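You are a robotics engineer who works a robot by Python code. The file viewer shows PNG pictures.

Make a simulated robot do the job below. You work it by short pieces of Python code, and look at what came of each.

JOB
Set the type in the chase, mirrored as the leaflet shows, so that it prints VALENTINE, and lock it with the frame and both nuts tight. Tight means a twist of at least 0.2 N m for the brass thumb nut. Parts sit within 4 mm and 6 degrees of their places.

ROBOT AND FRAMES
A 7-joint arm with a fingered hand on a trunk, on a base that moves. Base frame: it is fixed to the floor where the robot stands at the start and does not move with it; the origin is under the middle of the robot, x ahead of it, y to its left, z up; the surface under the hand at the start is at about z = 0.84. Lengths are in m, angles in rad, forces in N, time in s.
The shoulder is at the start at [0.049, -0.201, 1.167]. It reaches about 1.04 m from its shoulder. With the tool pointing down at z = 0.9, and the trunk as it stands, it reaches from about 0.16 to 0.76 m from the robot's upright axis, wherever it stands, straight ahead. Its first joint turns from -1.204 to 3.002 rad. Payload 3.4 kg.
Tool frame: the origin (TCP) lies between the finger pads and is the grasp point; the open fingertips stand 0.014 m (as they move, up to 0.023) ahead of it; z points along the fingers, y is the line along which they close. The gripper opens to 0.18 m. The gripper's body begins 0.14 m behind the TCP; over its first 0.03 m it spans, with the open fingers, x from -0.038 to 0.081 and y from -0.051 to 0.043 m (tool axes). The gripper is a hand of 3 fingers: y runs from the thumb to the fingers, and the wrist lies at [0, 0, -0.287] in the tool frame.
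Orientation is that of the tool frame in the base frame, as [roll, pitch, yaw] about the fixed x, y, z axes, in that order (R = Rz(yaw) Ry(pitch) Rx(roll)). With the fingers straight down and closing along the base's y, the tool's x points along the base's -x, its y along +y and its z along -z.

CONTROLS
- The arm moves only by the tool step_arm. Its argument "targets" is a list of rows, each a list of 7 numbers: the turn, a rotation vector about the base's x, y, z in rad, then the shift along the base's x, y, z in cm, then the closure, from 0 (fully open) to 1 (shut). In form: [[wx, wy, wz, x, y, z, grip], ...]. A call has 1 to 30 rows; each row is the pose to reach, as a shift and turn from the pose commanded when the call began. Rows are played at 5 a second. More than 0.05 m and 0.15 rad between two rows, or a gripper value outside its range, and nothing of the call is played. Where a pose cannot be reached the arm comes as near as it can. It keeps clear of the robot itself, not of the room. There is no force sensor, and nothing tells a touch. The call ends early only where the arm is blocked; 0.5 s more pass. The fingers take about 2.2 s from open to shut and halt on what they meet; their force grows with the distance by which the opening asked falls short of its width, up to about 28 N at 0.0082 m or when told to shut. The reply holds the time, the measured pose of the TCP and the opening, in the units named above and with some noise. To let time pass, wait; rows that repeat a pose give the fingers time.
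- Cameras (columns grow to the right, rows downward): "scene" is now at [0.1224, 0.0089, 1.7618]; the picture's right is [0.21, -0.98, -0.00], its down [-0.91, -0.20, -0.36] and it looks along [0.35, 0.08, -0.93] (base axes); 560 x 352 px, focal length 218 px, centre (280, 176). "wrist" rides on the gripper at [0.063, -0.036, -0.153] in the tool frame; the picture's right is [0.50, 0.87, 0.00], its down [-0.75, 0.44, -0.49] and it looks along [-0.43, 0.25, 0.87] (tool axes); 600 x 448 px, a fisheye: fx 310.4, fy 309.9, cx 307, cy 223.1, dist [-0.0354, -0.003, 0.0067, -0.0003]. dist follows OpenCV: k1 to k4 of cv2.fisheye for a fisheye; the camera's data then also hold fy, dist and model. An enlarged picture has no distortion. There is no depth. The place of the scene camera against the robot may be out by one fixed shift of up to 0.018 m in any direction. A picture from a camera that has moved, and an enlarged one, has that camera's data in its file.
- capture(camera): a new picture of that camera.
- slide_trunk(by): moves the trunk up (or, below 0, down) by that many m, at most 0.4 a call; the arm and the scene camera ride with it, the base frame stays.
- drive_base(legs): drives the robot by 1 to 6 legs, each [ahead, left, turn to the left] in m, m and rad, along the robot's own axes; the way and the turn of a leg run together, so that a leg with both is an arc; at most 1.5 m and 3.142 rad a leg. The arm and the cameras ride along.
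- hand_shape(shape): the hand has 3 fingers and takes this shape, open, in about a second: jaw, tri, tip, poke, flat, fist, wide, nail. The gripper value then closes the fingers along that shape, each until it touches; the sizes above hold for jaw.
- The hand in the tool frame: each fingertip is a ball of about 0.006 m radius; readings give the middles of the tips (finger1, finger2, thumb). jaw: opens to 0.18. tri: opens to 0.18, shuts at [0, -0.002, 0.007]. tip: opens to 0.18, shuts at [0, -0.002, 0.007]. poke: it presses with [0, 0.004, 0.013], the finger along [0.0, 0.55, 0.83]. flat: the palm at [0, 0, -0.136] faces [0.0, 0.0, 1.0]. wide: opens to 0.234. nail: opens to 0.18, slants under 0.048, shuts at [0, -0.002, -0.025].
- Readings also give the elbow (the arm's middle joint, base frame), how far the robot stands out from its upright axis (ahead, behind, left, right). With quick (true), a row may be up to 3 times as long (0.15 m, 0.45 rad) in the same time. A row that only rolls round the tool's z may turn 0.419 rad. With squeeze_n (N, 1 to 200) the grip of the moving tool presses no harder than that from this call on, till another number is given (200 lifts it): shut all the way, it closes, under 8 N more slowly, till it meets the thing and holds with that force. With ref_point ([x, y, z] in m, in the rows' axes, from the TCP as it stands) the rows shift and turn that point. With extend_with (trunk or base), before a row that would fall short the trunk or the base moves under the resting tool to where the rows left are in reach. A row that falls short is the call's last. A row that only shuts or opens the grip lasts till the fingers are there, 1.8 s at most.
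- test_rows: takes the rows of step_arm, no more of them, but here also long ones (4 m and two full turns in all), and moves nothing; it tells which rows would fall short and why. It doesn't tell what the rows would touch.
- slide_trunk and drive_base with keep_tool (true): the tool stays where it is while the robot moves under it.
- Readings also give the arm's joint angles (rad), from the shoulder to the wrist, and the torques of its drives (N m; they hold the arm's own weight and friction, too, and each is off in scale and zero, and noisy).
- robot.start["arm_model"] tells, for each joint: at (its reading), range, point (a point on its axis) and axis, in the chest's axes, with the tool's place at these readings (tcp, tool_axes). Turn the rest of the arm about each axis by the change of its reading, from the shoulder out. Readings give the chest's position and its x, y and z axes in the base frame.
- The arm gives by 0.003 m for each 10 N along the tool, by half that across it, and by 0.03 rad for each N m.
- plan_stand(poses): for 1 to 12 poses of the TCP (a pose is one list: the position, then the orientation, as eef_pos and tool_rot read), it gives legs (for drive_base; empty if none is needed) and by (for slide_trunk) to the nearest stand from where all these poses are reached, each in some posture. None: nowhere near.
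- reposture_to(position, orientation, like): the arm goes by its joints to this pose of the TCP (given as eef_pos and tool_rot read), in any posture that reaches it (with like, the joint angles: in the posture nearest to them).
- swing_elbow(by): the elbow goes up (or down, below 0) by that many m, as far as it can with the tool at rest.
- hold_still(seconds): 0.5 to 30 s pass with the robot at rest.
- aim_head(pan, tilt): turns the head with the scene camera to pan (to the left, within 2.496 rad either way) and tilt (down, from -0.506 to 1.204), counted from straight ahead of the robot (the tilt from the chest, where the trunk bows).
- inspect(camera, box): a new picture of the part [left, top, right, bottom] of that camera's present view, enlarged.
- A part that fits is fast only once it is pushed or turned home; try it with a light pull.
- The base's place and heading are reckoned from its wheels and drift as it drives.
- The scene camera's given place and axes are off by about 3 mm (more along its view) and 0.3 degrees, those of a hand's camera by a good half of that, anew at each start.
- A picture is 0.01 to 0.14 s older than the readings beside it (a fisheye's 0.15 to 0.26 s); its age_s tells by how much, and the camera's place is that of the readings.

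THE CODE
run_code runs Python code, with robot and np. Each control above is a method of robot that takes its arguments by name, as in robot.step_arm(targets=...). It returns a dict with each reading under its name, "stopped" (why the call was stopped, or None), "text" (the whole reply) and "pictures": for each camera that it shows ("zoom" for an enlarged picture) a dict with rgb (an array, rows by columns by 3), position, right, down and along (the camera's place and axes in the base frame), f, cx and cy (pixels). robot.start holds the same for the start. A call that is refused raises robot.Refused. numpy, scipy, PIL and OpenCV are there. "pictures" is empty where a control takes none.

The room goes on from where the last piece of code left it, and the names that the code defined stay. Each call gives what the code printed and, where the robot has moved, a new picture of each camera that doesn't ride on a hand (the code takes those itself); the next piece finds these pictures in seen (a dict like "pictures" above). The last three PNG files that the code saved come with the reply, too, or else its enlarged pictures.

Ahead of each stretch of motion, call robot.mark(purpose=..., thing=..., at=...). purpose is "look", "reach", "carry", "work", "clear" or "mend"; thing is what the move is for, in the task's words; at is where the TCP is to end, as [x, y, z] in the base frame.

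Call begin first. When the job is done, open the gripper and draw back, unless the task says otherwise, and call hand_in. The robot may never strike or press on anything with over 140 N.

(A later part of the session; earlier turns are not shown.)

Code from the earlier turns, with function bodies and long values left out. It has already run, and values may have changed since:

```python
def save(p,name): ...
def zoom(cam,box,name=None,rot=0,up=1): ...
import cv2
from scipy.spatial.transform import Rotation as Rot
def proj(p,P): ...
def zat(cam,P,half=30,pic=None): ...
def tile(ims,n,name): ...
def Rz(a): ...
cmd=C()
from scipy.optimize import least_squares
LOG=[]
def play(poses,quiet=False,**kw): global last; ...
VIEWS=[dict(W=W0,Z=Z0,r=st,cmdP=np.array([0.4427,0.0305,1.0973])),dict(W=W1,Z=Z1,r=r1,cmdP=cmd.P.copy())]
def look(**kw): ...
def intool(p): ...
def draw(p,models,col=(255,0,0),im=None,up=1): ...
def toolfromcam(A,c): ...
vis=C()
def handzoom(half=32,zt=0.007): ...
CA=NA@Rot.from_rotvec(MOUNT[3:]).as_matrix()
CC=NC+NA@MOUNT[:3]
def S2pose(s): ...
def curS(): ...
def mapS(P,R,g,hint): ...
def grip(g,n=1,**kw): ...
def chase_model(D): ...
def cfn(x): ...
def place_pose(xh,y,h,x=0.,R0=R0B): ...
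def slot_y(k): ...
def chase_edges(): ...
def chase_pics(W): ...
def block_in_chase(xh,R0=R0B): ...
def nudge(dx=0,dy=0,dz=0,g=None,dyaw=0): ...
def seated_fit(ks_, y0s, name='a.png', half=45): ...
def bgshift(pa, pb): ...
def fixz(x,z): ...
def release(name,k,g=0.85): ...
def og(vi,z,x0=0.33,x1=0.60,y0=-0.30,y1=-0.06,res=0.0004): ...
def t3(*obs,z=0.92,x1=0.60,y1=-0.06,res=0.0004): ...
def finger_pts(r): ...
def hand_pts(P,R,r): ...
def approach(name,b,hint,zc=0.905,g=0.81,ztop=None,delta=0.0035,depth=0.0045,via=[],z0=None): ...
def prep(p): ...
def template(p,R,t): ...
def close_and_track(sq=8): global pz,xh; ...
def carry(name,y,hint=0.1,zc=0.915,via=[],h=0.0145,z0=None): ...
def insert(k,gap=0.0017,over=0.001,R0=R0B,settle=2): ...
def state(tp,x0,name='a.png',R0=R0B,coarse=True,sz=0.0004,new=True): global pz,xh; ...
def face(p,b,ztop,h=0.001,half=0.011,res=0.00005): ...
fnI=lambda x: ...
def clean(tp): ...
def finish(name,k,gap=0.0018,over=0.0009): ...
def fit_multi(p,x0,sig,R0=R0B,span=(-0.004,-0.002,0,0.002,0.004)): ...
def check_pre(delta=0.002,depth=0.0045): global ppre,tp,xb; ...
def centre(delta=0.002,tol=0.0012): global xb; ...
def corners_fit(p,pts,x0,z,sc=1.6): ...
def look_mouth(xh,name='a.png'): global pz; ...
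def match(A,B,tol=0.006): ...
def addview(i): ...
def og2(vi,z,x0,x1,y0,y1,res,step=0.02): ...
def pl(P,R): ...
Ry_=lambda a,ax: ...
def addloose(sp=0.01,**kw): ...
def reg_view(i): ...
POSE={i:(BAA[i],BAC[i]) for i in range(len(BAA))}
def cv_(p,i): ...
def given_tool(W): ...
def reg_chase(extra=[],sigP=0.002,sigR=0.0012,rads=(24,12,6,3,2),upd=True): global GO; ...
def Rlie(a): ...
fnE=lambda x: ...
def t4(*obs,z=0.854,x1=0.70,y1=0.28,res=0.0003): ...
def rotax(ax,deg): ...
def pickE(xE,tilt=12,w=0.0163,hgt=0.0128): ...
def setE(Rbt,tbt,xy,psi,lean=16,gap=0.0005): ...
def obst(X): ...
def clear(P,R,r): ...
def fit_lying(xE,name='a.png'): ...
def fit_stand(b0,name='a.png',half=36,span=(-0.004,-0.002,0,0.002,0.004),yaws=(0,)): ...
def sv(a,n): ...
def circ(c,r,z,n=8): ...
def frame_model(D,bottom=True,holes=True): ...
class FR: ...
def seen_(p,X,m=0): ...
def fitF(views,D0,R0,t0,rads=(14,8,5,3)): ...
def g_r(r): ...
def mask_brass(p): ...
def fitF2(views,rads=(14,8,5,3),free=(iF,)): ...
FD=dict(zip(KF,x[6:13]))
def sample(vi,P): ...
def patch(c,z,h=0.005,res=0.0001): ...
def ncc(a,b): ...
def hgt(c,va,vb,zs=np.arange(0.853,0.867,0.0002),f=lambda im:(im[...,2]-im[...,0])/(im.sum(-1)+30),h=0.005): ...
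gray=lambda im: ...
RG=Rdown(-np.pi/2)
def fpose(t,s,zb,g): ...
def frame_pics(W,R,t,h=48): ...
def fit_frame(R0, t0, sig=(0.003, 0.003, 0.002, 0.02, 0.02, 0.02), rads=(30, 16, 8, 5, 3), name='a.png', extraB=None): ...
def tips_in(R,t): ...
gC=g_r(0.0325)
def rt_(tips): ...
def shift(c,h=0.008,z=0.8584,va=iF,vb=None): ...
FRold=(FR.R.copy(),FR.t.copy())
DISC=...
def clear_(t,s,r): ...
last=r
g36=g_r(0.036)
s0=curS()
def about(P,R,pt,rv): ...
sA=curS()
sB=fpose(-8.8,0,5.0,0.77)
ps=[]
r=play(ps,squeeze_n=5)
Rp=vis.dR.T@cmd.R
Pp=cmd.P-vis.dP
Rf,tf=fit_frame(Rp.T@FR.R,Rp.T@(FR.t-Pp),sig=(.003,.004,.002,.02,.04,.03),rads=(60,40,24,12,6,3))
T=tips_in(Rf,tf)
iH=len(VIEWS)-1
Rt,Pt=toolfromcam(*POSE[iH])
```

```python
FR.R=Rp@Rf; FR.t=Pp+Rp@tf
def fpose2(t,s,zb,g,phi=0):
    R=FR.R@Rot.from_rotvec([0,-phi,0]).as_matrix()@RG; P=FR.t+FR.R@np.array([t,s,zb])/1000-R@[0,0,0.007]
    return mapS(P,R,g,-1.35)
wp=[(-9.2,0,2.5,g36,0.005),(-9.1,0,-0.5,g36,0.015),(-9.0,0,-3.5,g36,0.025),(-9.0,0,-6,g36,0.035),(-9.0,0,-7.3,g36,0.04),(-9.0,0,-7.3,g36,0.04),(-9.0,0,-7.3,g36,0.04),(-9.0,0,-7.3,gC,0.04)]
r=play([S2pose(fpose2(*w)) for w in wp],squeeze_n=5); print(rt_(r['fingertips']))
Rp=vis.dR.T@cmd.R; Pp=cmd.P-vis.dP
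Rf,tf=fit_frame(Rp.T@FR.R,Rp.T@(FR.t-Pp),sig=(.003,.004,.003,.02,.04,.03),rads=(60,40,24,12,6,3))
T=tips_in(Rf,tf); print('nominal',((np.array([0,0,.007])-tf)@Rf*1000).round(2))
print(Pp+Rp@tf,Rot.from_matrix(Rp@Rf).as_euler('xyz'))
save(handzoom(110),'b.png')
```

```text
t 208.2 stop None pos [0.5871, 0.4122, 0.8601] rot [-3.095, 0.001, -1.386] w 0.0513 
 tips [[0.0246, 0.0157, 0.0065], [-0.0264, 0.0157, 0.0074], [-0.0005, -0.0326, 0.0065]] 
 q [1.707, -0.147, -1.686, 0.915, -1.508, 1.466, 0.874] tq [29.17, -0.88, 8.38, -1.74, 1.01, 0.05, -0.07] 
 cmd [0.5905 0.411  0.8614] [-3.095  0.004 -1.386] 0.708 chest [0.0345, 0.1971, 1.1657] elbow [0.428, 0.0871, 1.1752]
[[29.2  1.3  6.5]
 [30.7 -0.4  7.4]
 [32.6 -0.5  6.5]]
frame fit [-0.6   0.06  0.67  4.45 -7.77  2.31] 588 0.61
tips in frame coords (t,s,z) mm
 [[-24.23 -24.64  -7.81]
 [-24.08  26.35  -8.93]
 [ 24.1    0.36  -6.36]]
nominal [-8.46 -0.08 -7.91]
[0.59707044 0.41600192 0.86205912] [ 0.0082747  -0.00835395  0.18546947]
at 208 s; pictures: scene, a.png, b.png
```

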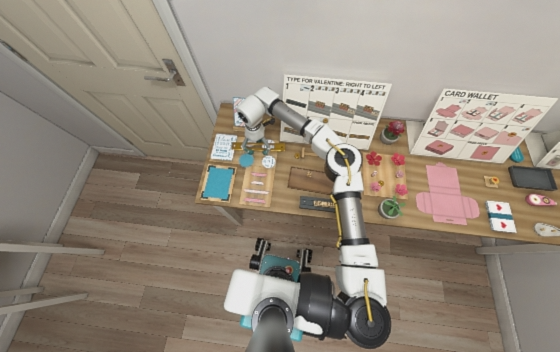

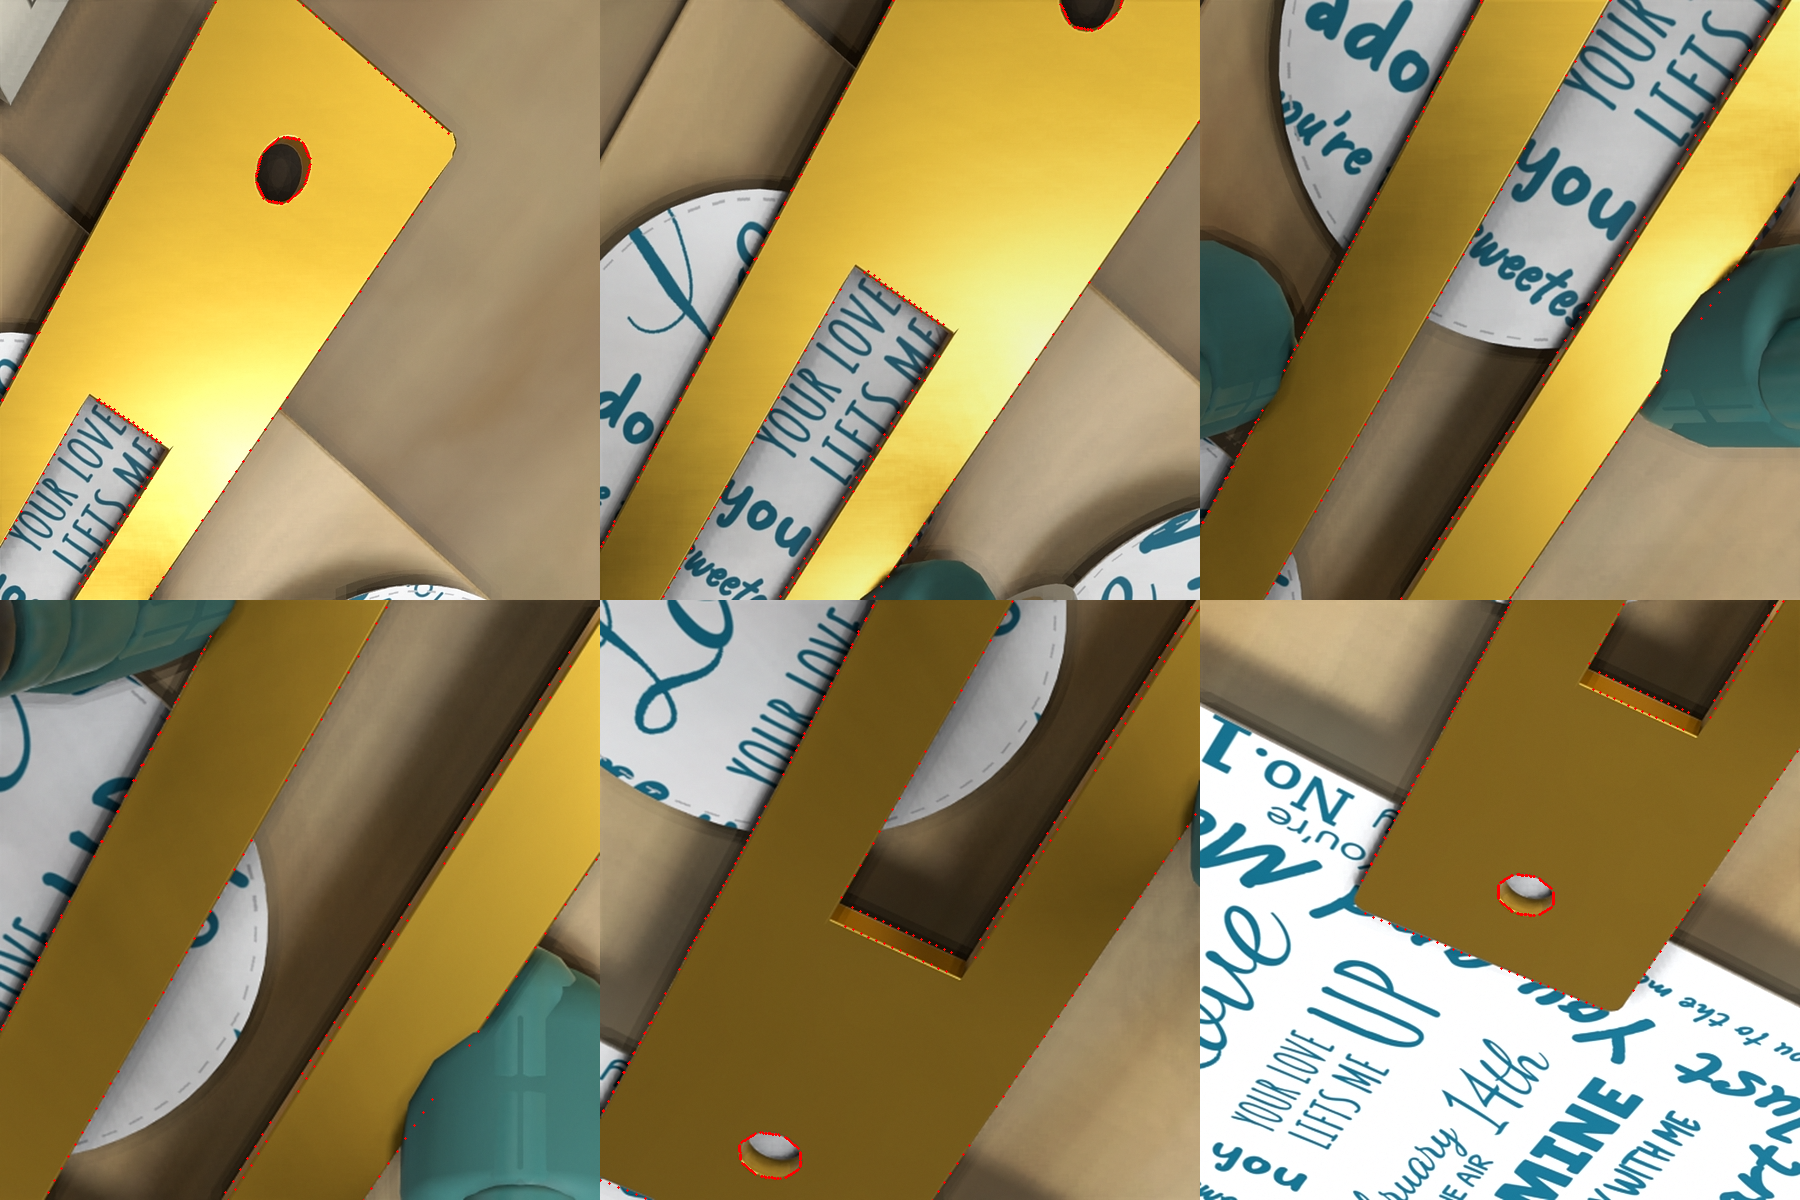

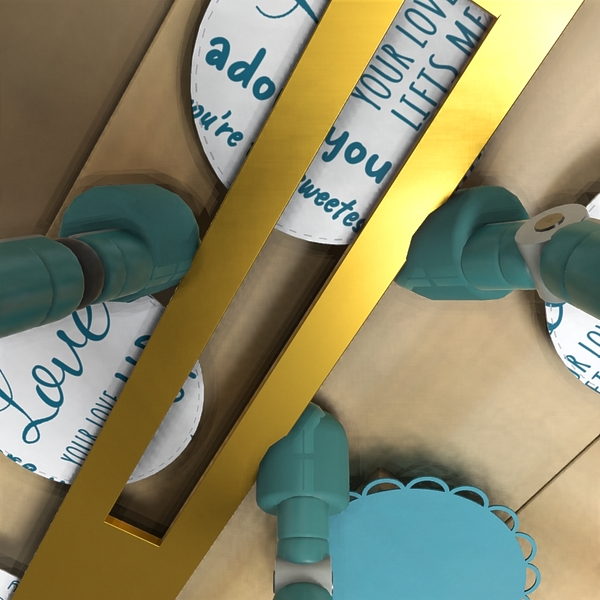

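```python
robot.mark(purpose='carry',thing='frame',at=[0.382,0.046,0.873])
gK=0.732
pt=cmd.P+cmd.R@[0,-0.008,0.002]; ax=FR.R[:,1]; ps=[]
for f_ in (0.12,0.35,0.62,0.87,1,1,1):
    P,R=about(cmd.P,cmd.R,pt,-ax*0.07*f_); ps.append((P+[0,0,0.009*f_],R,gK))
r=play(ps); print(rt_(r['fingertips']))
def meas(R0,t0,sig=(.003,.004,.004,.04,.08,.03),rads=(60,40,24,12,6,3)):
    global Rf,tf,Rp,Pp,T
    Rf,tf=fit_frame(R0,t0,sig=sig,rads=rads); T=tips_in(Rf,tf); Rp=vis.dR.T@cmd.R; Pp=cmd.P-vis.dP
    print('t',last['time_s'],'frame in map',(Pp+Rp@tf).round(4),Rot.from_matrix(Rp@Rf).as_euler('xyz').round(4))
meas(Rf,tf+Rf@[0,0,0.001])
r=robot.hold_still(seconds=1.0); last=r; print(rt_(r['fingertips']))
meas(Rf,tf)
```

```text
t 209.8 stop None pos [0.5874, 0.4121, 0.8698] rot [-3.026, 0.007, -1.386] w 0.0474 
 tips [[0.0254, 0.0147, 0.0072], [-0.0254, 0.0152, 0.0072], [0.0005, -0.0305, 0.0073]] 
 q [1.735, -0.112, -1.689, 1.019, -1.545, 1.426, 0.948] tq [28.14, -0.48, 8.55, -2.29, 0.81, -0.05, -0.08] 
 cmd [0.5904 0.4109 0.8698] [-3.025  0.004 -1.386] 0.732 chest [0.0343, 0.197, 1.1657] elbow [0.4294, 0.0712, 1.1846]
[[29.3  0.   7.2]
 [29.6 -0.5  7.2]
 [30.5  0.5  7.3]]
frame fit [  0.66  -0.2   -5.41  -7.98 351.95  11.52] 576 0.76
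tips in frame coords (t,s,z) mm
 [[-21.25 -24.92 -12.29]
 [-21.02  25.88 -12.15]
 [ 21.03  -0.7    4.72]]
t 209.8 frame in map [0.5979 0.416  0.8668] [0.0012 0.2735 0.1984]
[[29.  -0.4  6.8]
 [29.6 -0.5  7.2]
 [30.5  0.5  7.3]]
frame fit [   4.3    -0.01   -4.52    3.1  -284.37   -9.01] 551 0.64
tips in frame coords (t,s,z) mm
 [[-25.92 -25.06   0.21]
 [-26.69  25.64  -0.26]
 [ 18.65  -0.51   4.17]]
t 210.8 frame in map [0.6008 0.4166 0.8612] [ 0.0031 -0.0108  0.1887]
at 211 s; pictures: scene, a.png
```

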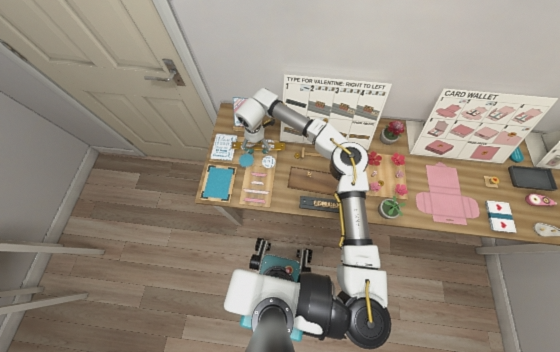

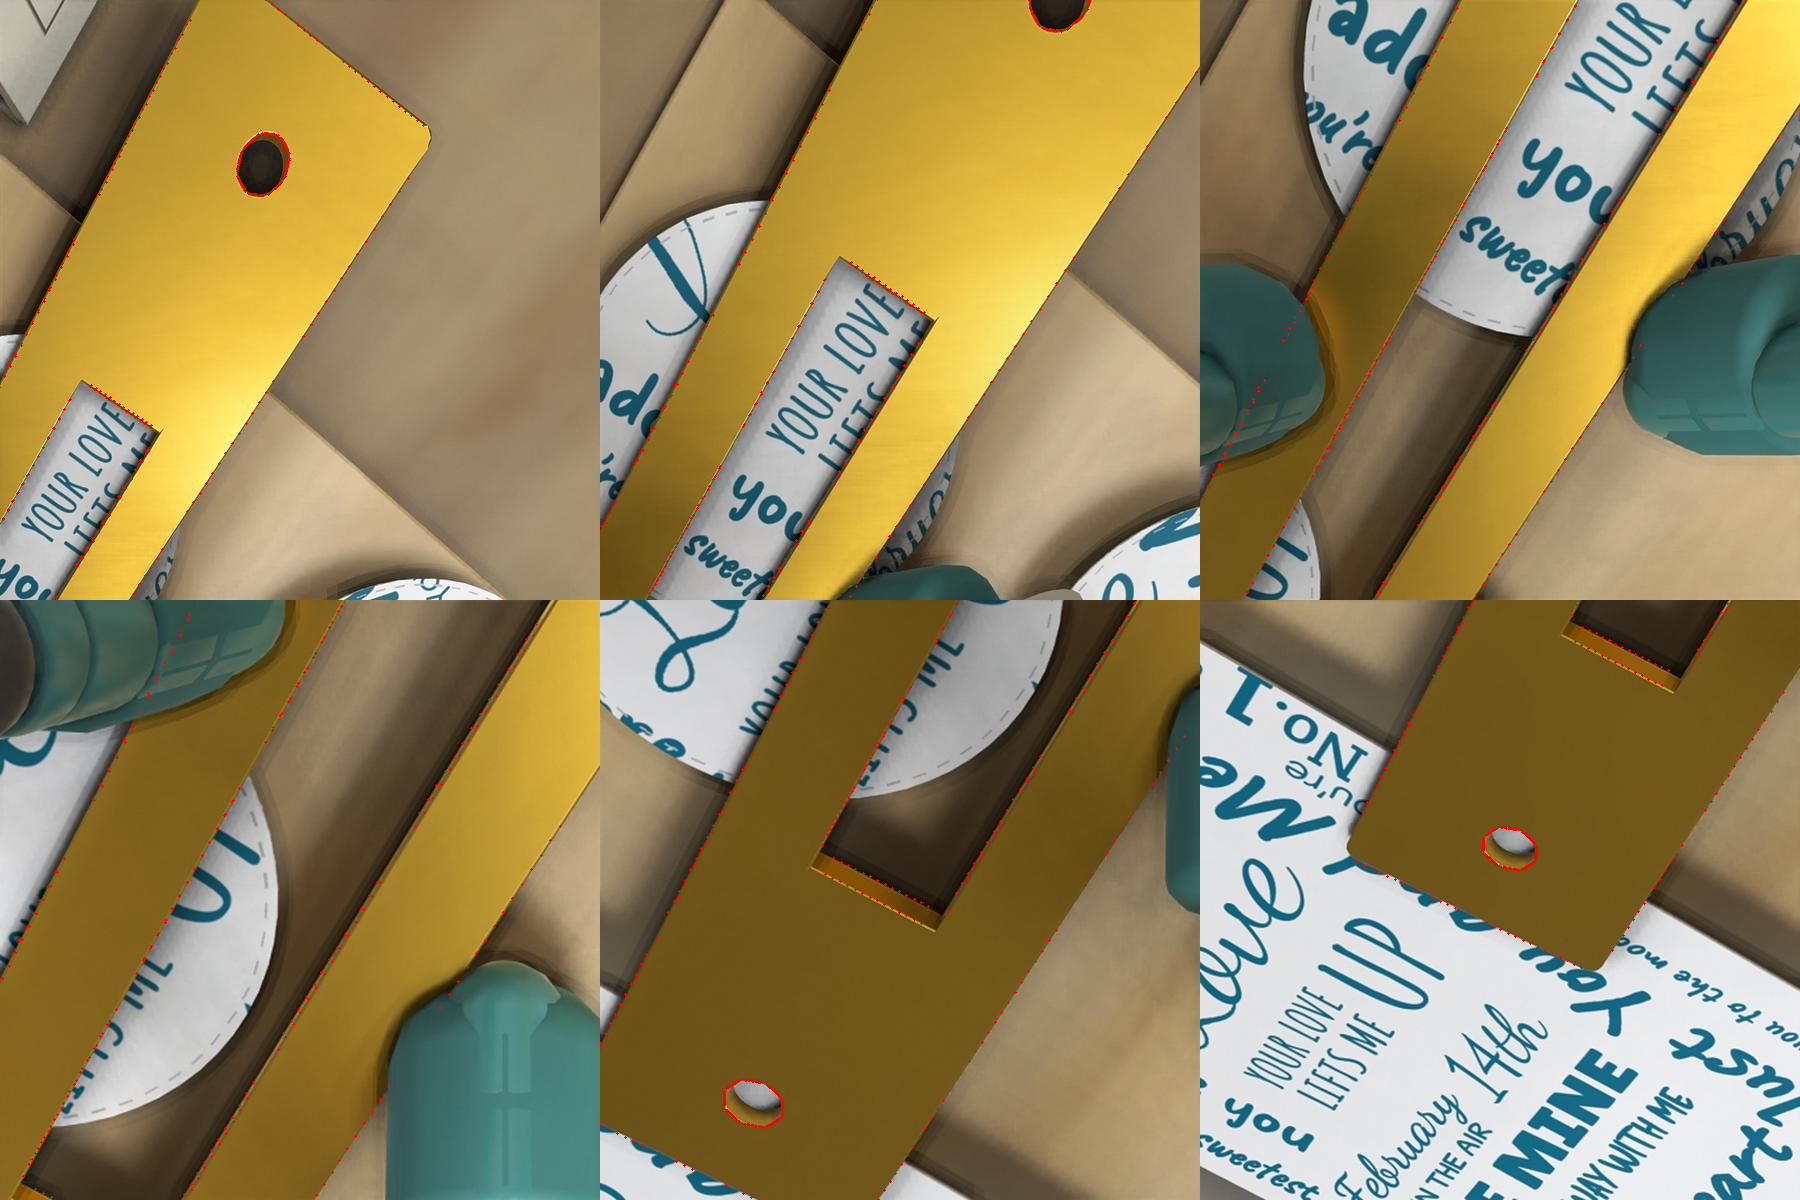

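```python
print(last['text'])
W=fit_frame.W; ims=[]
for tp in last['fingertips']:
    u,v=proj(intool(W),np.array(tp)); p=intool(zoom('wrist',[int(u-36),int(v-36),int(u+36),int(v+36)]))
    im=draw(p,[(*frame_model(FD),Rf,tf)]); c=proj(p,np.array(tp)); rr=np.linalg.norm(proj(p,np.array(tp)+0.0062*p['right'])-c)
    cv2.circle(im,tuple(int(k) for k in c),int(rr),(255,255,255),1); ims.append(im)
tile(ims,3,'a.png')
p=zat('scene',np.array([0.59,0.41,0.87]),half=24); sv(cv2.resize(np.array(p['rgb']).astype(np.uint8),None,fx=2,fy=2,interpolation=cv2.INTER_CUBIC),'b.png')
for r_ in LOG[-16:]: print(r_['time_s'],r_['eef_pos'],r_['joint torques'])
```

```text
time_s: 210.8
eef_pos: [0.5873, 0.412, 0.8697]
tool_rot: [-3.028, 0.007, -1.386]
width: 0.0471
shape: jaw
fingertips: [[0.0253, 0.0141, 0.0068], [-0.0254, 0.0152, 0.0072], [0.0005, -0.0305, 0.0073]]
joint angles: [1.733, -0.11, -1.689, 1.019, -1.545, 1.426, 0.948]
joint torques: [27.41, -0.91, 8.45, -1.92, 0.82, 0.01, -0.09]
elbow: [0.4294, 0.0712, 1.1846]
trunk travel left (down, up): [-0.276, 0.266]
robot x, y, heading: [0.0015, 0.2002, 0.005]
stands out: [0.664, 0.262, 0.274, 0.267]
chest position: [0.0342, 0.1969, 1.1657]
chest axes: [[0.9947, 0.0012, -0.1025], [-0.0011, 1.0, 0.0009], [0.1025, -0.0008, 0.9947]]
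head pan, tilt: [0.216, 1.201]
179.8 [0.5868, 0.4088, 0.8689] [29.73, -1.69, 8.68, -2.08, 1.07, 0.03, -0.06]
182.3 [0.5858, 0.401, 0.8637] [28.28, -1.38, 7.94, -1.94, 0.94, -0.03, -0.1]
183.8 [0.5857, 0.4095, 0.8641] [28.73, -1.83, 7.74, -1.78, 0.91, -0.01, -0.02]
185.3 [0.5857, 0.4095, 0.8645] [27.81, -1.35, 7.87, -2.26, 0.83, -0.07, -0.13]
186.2 [0.5858, 0.4096, 0.864] [28.98, -0.87, 7.85, -1.93, 0.97, 0.06, -0.13]
187.9 [0.5857, 0.4096, 0.876] [29.89, -1.76, 8.42, -1.96, 1.04, 0.06, -0.04]
191.1 [0.5901, 0.4008, 0.8648] [28.02, -1.54, 7.99, -1.89, 0.87, -0.03, -0.05]
192.7 [0.5882, 0.4122, 0.8625] [27.67, -1.58, 7.88, -1.63, 0.85, -0.06, -0.04]
194.1 [0.5881, 0.4123, 0.8621] [29.37, -1.77, 8.56, -1.68, 0.97, 0.03, -0.03]
195.6 [0.5875, 0.4128, 0.8711] [30.11, -1.61, 8.82, -2.22, 1.06, 0.01, -0.06]
198.9 [0.589, 0.4091, 0.8644] [28.86, -1.37, 7.88, -2.04, 0.9, 0.0, -0.1]
201.4 [0.586, 0.4139, 0.8657] [27.98, -1.05, 7.83, -1.86, 0.76, -0.1, -0.04]
204.1 [0.587, 0.4127, 0.8676] [21.37, 0.2, 4.43, -1.84, 0.0, 0.14, -0.01]
205.5 [0.5883, 0.4118, 0.8721] [28.51, -1.95, 8.05, -1.91, 0.97, -0.01, -0.06]
208.2 [0.5871, 0.4122, 0.8601] [29.17, -0.88, 8.38, -1.74, 1.01, 0.05, -0.07]
209.8 [0.5874, 0.4121, 0.8698] [28.14, -0.48, 8.55, -2.29, 0.81, -0.05, -0.08]
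at 211 s; pictures: a.png, b.png
```

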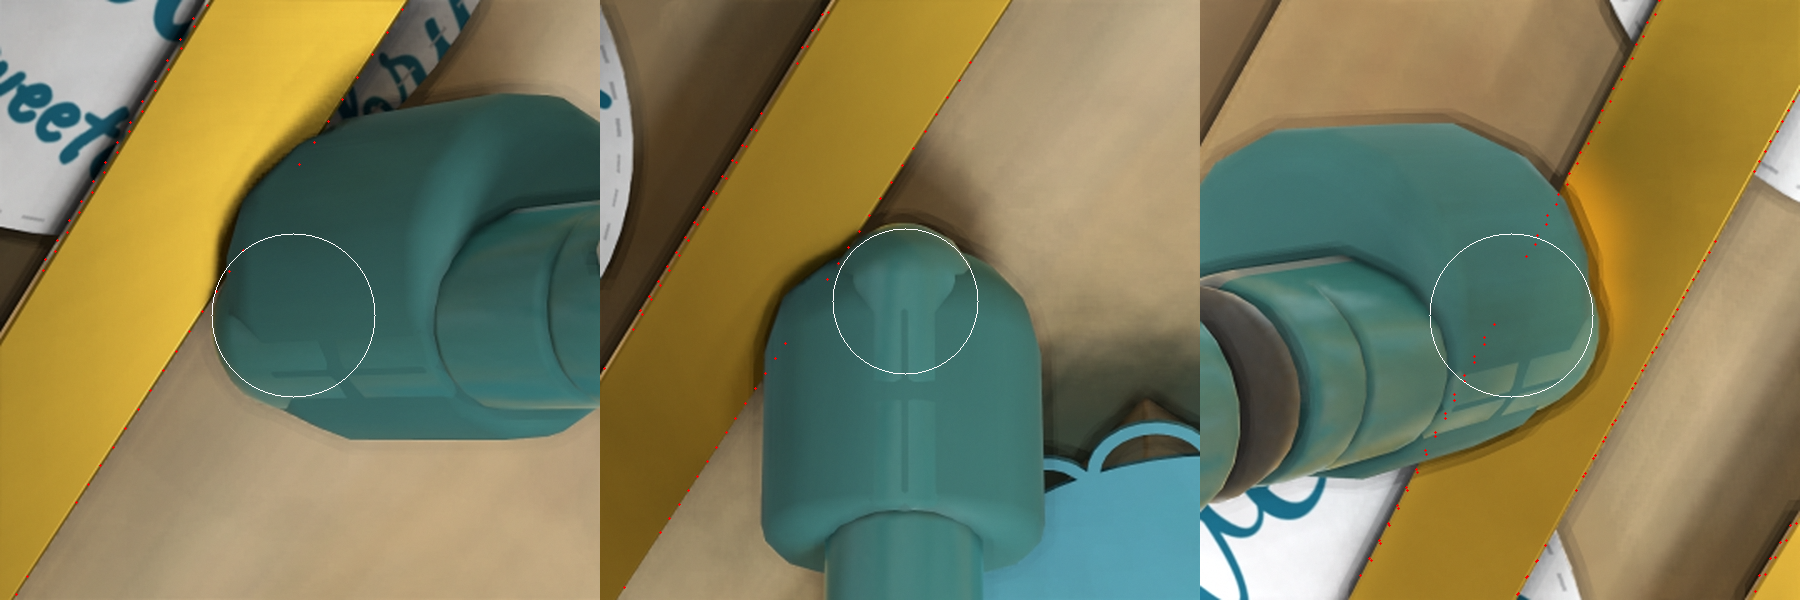

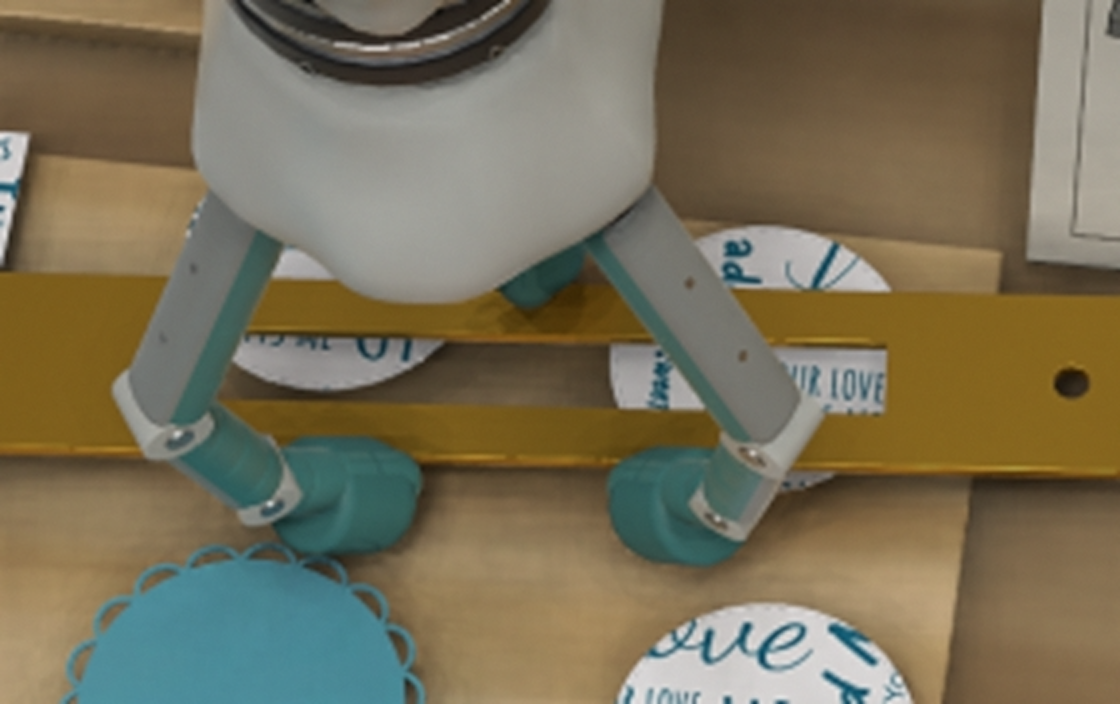

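```python
robot.mark(purpose='mend',thing='frame',at=[0.590,0.412,0.864])
FR.R=Rz(0.188)@Rot.from_euler('xyz',[0.003,0,0]).as_matrix(); FR.t=np.r_[(Pp+Rp@tf)[:2],0.8613]
g38=g_r(0.0378)
wp=[(-10,0,4.0,g38,0.09),(-10.5,0,4.5,g38,0.06),(-10.8,0,3.5,g38,0.03),(-11,0,1,g38,0.01),(-11.2,0,-2,g38,0),(-11.8,0,-3.9,g38,0),(-13,0,-4.3,g38,0),(-13.8,0,-4.3,g38,0),(-13,0,-4.3,g38,0),(-11.3,0,-4.3,g38,0),(-11,0,-4.3,g38,0),(-11,0,-4.3,g38,0),(-11,0,-4.3,g38,0)]
r=play([S2pose(fpose2(*w)) for w in wp],squeeze_n=10); print(rt_(r['fingertips']))
Rp=vis.dR.T@cmd.R; Pp=cmd.P-vis.dP
meas(Rp.T@FR.R,Rp.T@(FR.t-0.002*FR.R[:,0]-Pp),sig=(.003,.004,.003,.02,.04,.03))
def nom(): 
    n=(np.array([0,0,.007])-tf)@Rf*1000; print('nominal',n.round(2)); return n
n=nom()
```

```text
t 213.5 stop None pos [0.5891, 0.4124, 0.8628] rot [-3.13, 0.008, -1.386] w 0.0642 
 tips [[0.0335, 0.02, 0.0069], [-0.0332, 0.0192, 0.0075], [0.0003, -0.0377, 0.0073]] 
 q [1.7, -0.166, -1.676, 0.852, -1.484, 1.496, 0.831] tq [28.17, -1.53, 8.0, -1.77, 0.88, -0.02, -0.04] 
 cmd [0.5919 0.4111 0.8643] [-3.135  0.003 -1.381] 0.649 chest [0.0344, 0.197, 1.1657] elbow [0.4225, 0.0926, 1.1719]
[[39.   0.6  6.9]
 [38.4 -0.   7.5]
 [37.7  0.3  7.3]]
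frame fit [ 1.32 -0.61  0.02 -0.74  1.67  6.13] 599 0.67
tips in frame coords (t,s,z) mm
 [[-30.51 -32.7   -4.29]
 [-29.3   34.    -4.84]
 [ 27.39   0.15  -4.57]]
t 213.5 frame in map [0.6002 0.4158 0.8613] [0.0023 0.0017 0.1941]
nominal [-10.31   0.68  -4.34]
at 214 s; pictures: scene, a.png
```

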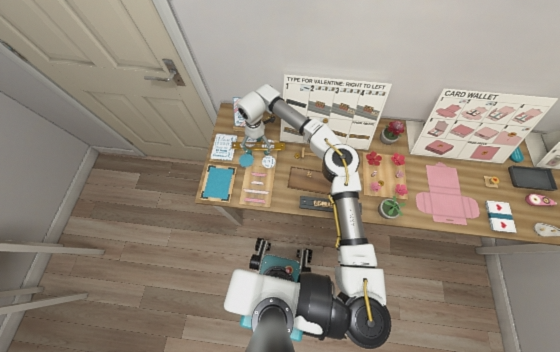

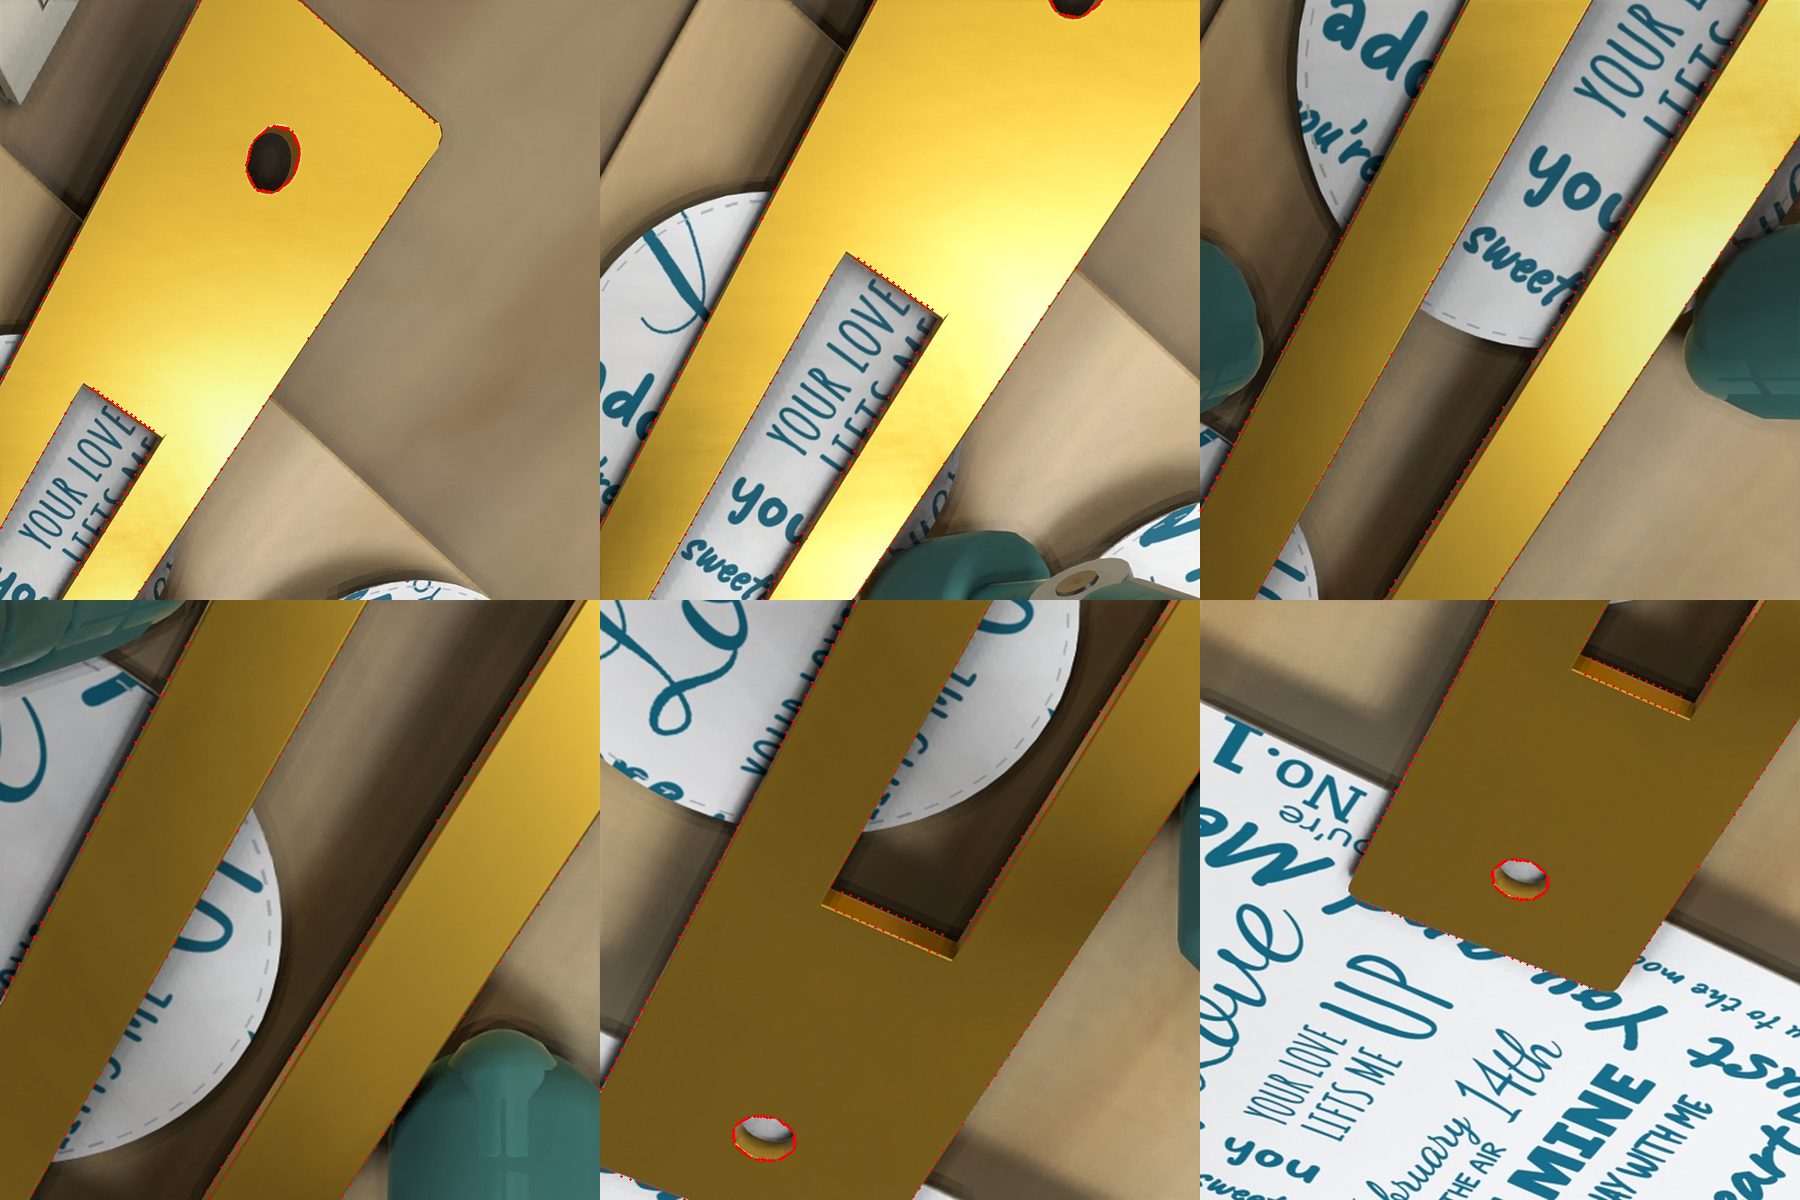

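```python
FR.R=Rp@Rf; FR.t=Pp+Rp@tf
r=grip(0.722,1,squeeze_n=10); print(rt_(r['fingertips']))
meas(Rf,tf,sig=(.003,.004,.003,.02,.04,.03)); n=nom()
save(handzoom(100),'b.png')
```

```text
t 215.0 stop None pos [0.589, 0.4123, 0.863] rot [-3.13, 0.008, -1.386] w 0.0495 
 tips [[0.024, 0.016, 0.0062], [-0.0221, 0.0156, 0.0066], [0.0004, -0.033, 0.0064]] 
 q [1.702, -0.166, -1.676, 0.853, -1.484, 1.496, 0.831] tq [28.59, -1.48, 7.6, -2.17, 0.77, -0.01, -0.11] 
 cmd [0.5919 0.4111 0.8643] [-3.135  0.003 -1.381] 0.722 chest [0.0343, 0.197, 1.1657] elbow [0.4225, 0.0926, 1.1719]
[[28.8  1.9  6.2]
 [26.9 -2.5  6.6]
 [33.   0.4  6.4]]
frame fit [-1.13 -0.06 -0.12 -0.07 -1.14 -6.49] 593 0.68
tips in frame coords (t,s,z) mm
 [[-25.18 -23.33  -3.43]
 [-24.8   22.77  -3.79]
 [ 23.81   0.29  -3.59]]
t 215.0 frame in map [0.5991 0.4156 0.8612] [0.0022 0.0005 0.1876]
nominal [-9.19  0.68 -4.2 ]
at 215 s; pictures: scene, a.png, b.png
```

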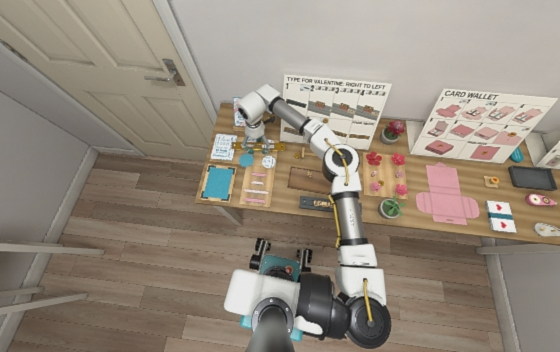

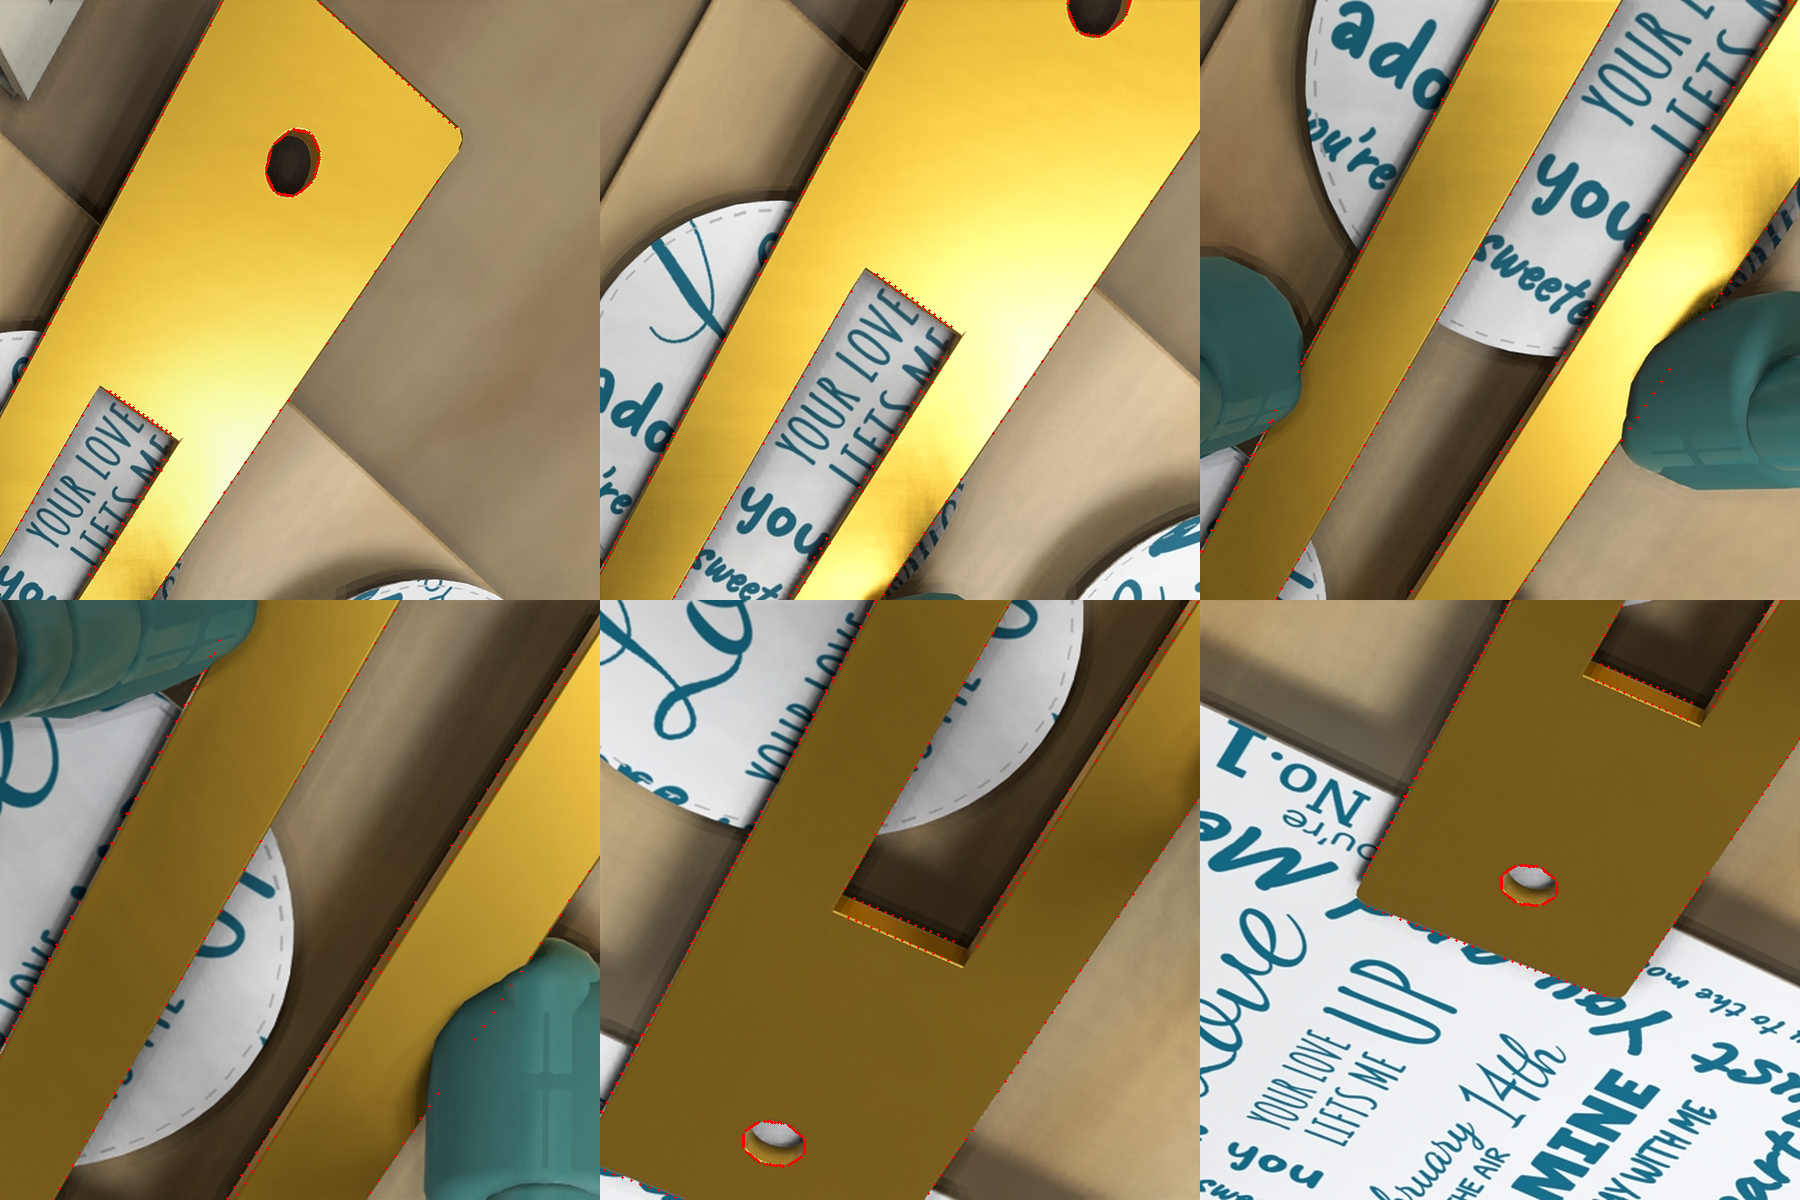

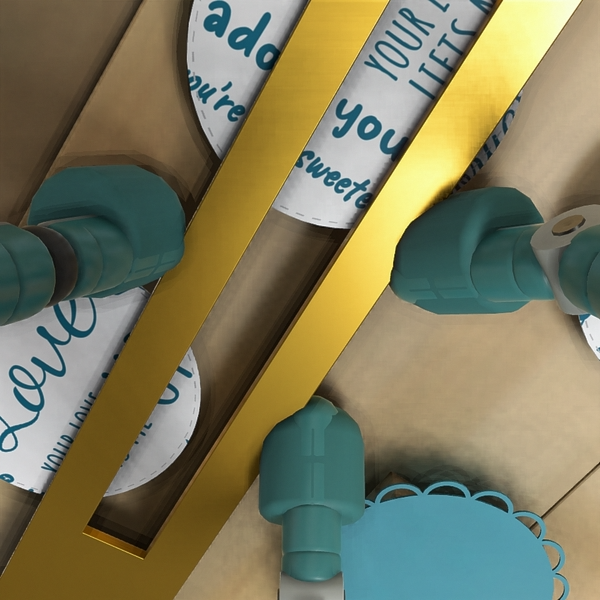

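```python
def dip(df,dt,g,fr=(0.35,0.7,0.92,1),**kw):
    # lower the fingers' side by df mm and the thumb by dt mm
    FRr=(Rp@Rf,Pp+Rp@tf); pt=cmd.P+cmd.R@[0,-0.033,0.007]; ax=FR.R[:,1]; ps=[]
    for f_ in fr:
        P,R=about(cmd.P,cmd.R,pt,-ax*(df-dt)/48*f_); ps.append((P-[0,0,dt*f_/1000],R,g))
    r=play(ps,**kw); print(rt_(r['fingertips']))
    R_=vis.dR.T@cmd.R; P_=cmd.P-vis.dP
    meas(R_.T@FRr[0],R_.T@(FRr[1]-P_)); return nom()
n=dip(2.8,0.6,0.77,squeeze_n=13)
```

```text
t 216.5 stop None pos [0.5899, 0.4111, 0.8613] rot [-3.086, 0.003, -1.385] w 0.0445 
 tips [[0.0251, 0.0141, 0.0083], [-0.0248, 0.0154, 0.0083], [-0.0002, -0.0338, 0.0089]] 
 q [1.709, -0.143, -1.684, 0.922, -1.511, 1.461, 0.878] tq [27.97, -1.57, 8.47, -2.27, 0.84, -0.11, -0.11] 
 cmd [0.5916 0.4111 0.8622] [-3.09   0.004 -1.381] 0.77 chest [0.0344, 0.197, 1.1657] elbow [0.4262, 0.0849, 1.1755]
[[28.8 -0.3  8.3]
 [29.2 -0.9  8.3]
 [33.8 -0.2  8.9]]
frame fit [ -0.08  -0.13   0.21   2.18 -10.36  10.73] 596 0.6
tips in frame coords (t,s,z) mm
 [[-23.42 -24.06  -8.21]
 [-24.21  25.85  -8.32]
 [ 24.72   0.74  -7.12]]
t 216.5 frame in map [0.5991 0.4154 0.8614] [ 0.0043 -0.0099  0.1983]
nominal [-9.12  0.89 -6.43]
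at 217 s; pictures: scene, a.png
```

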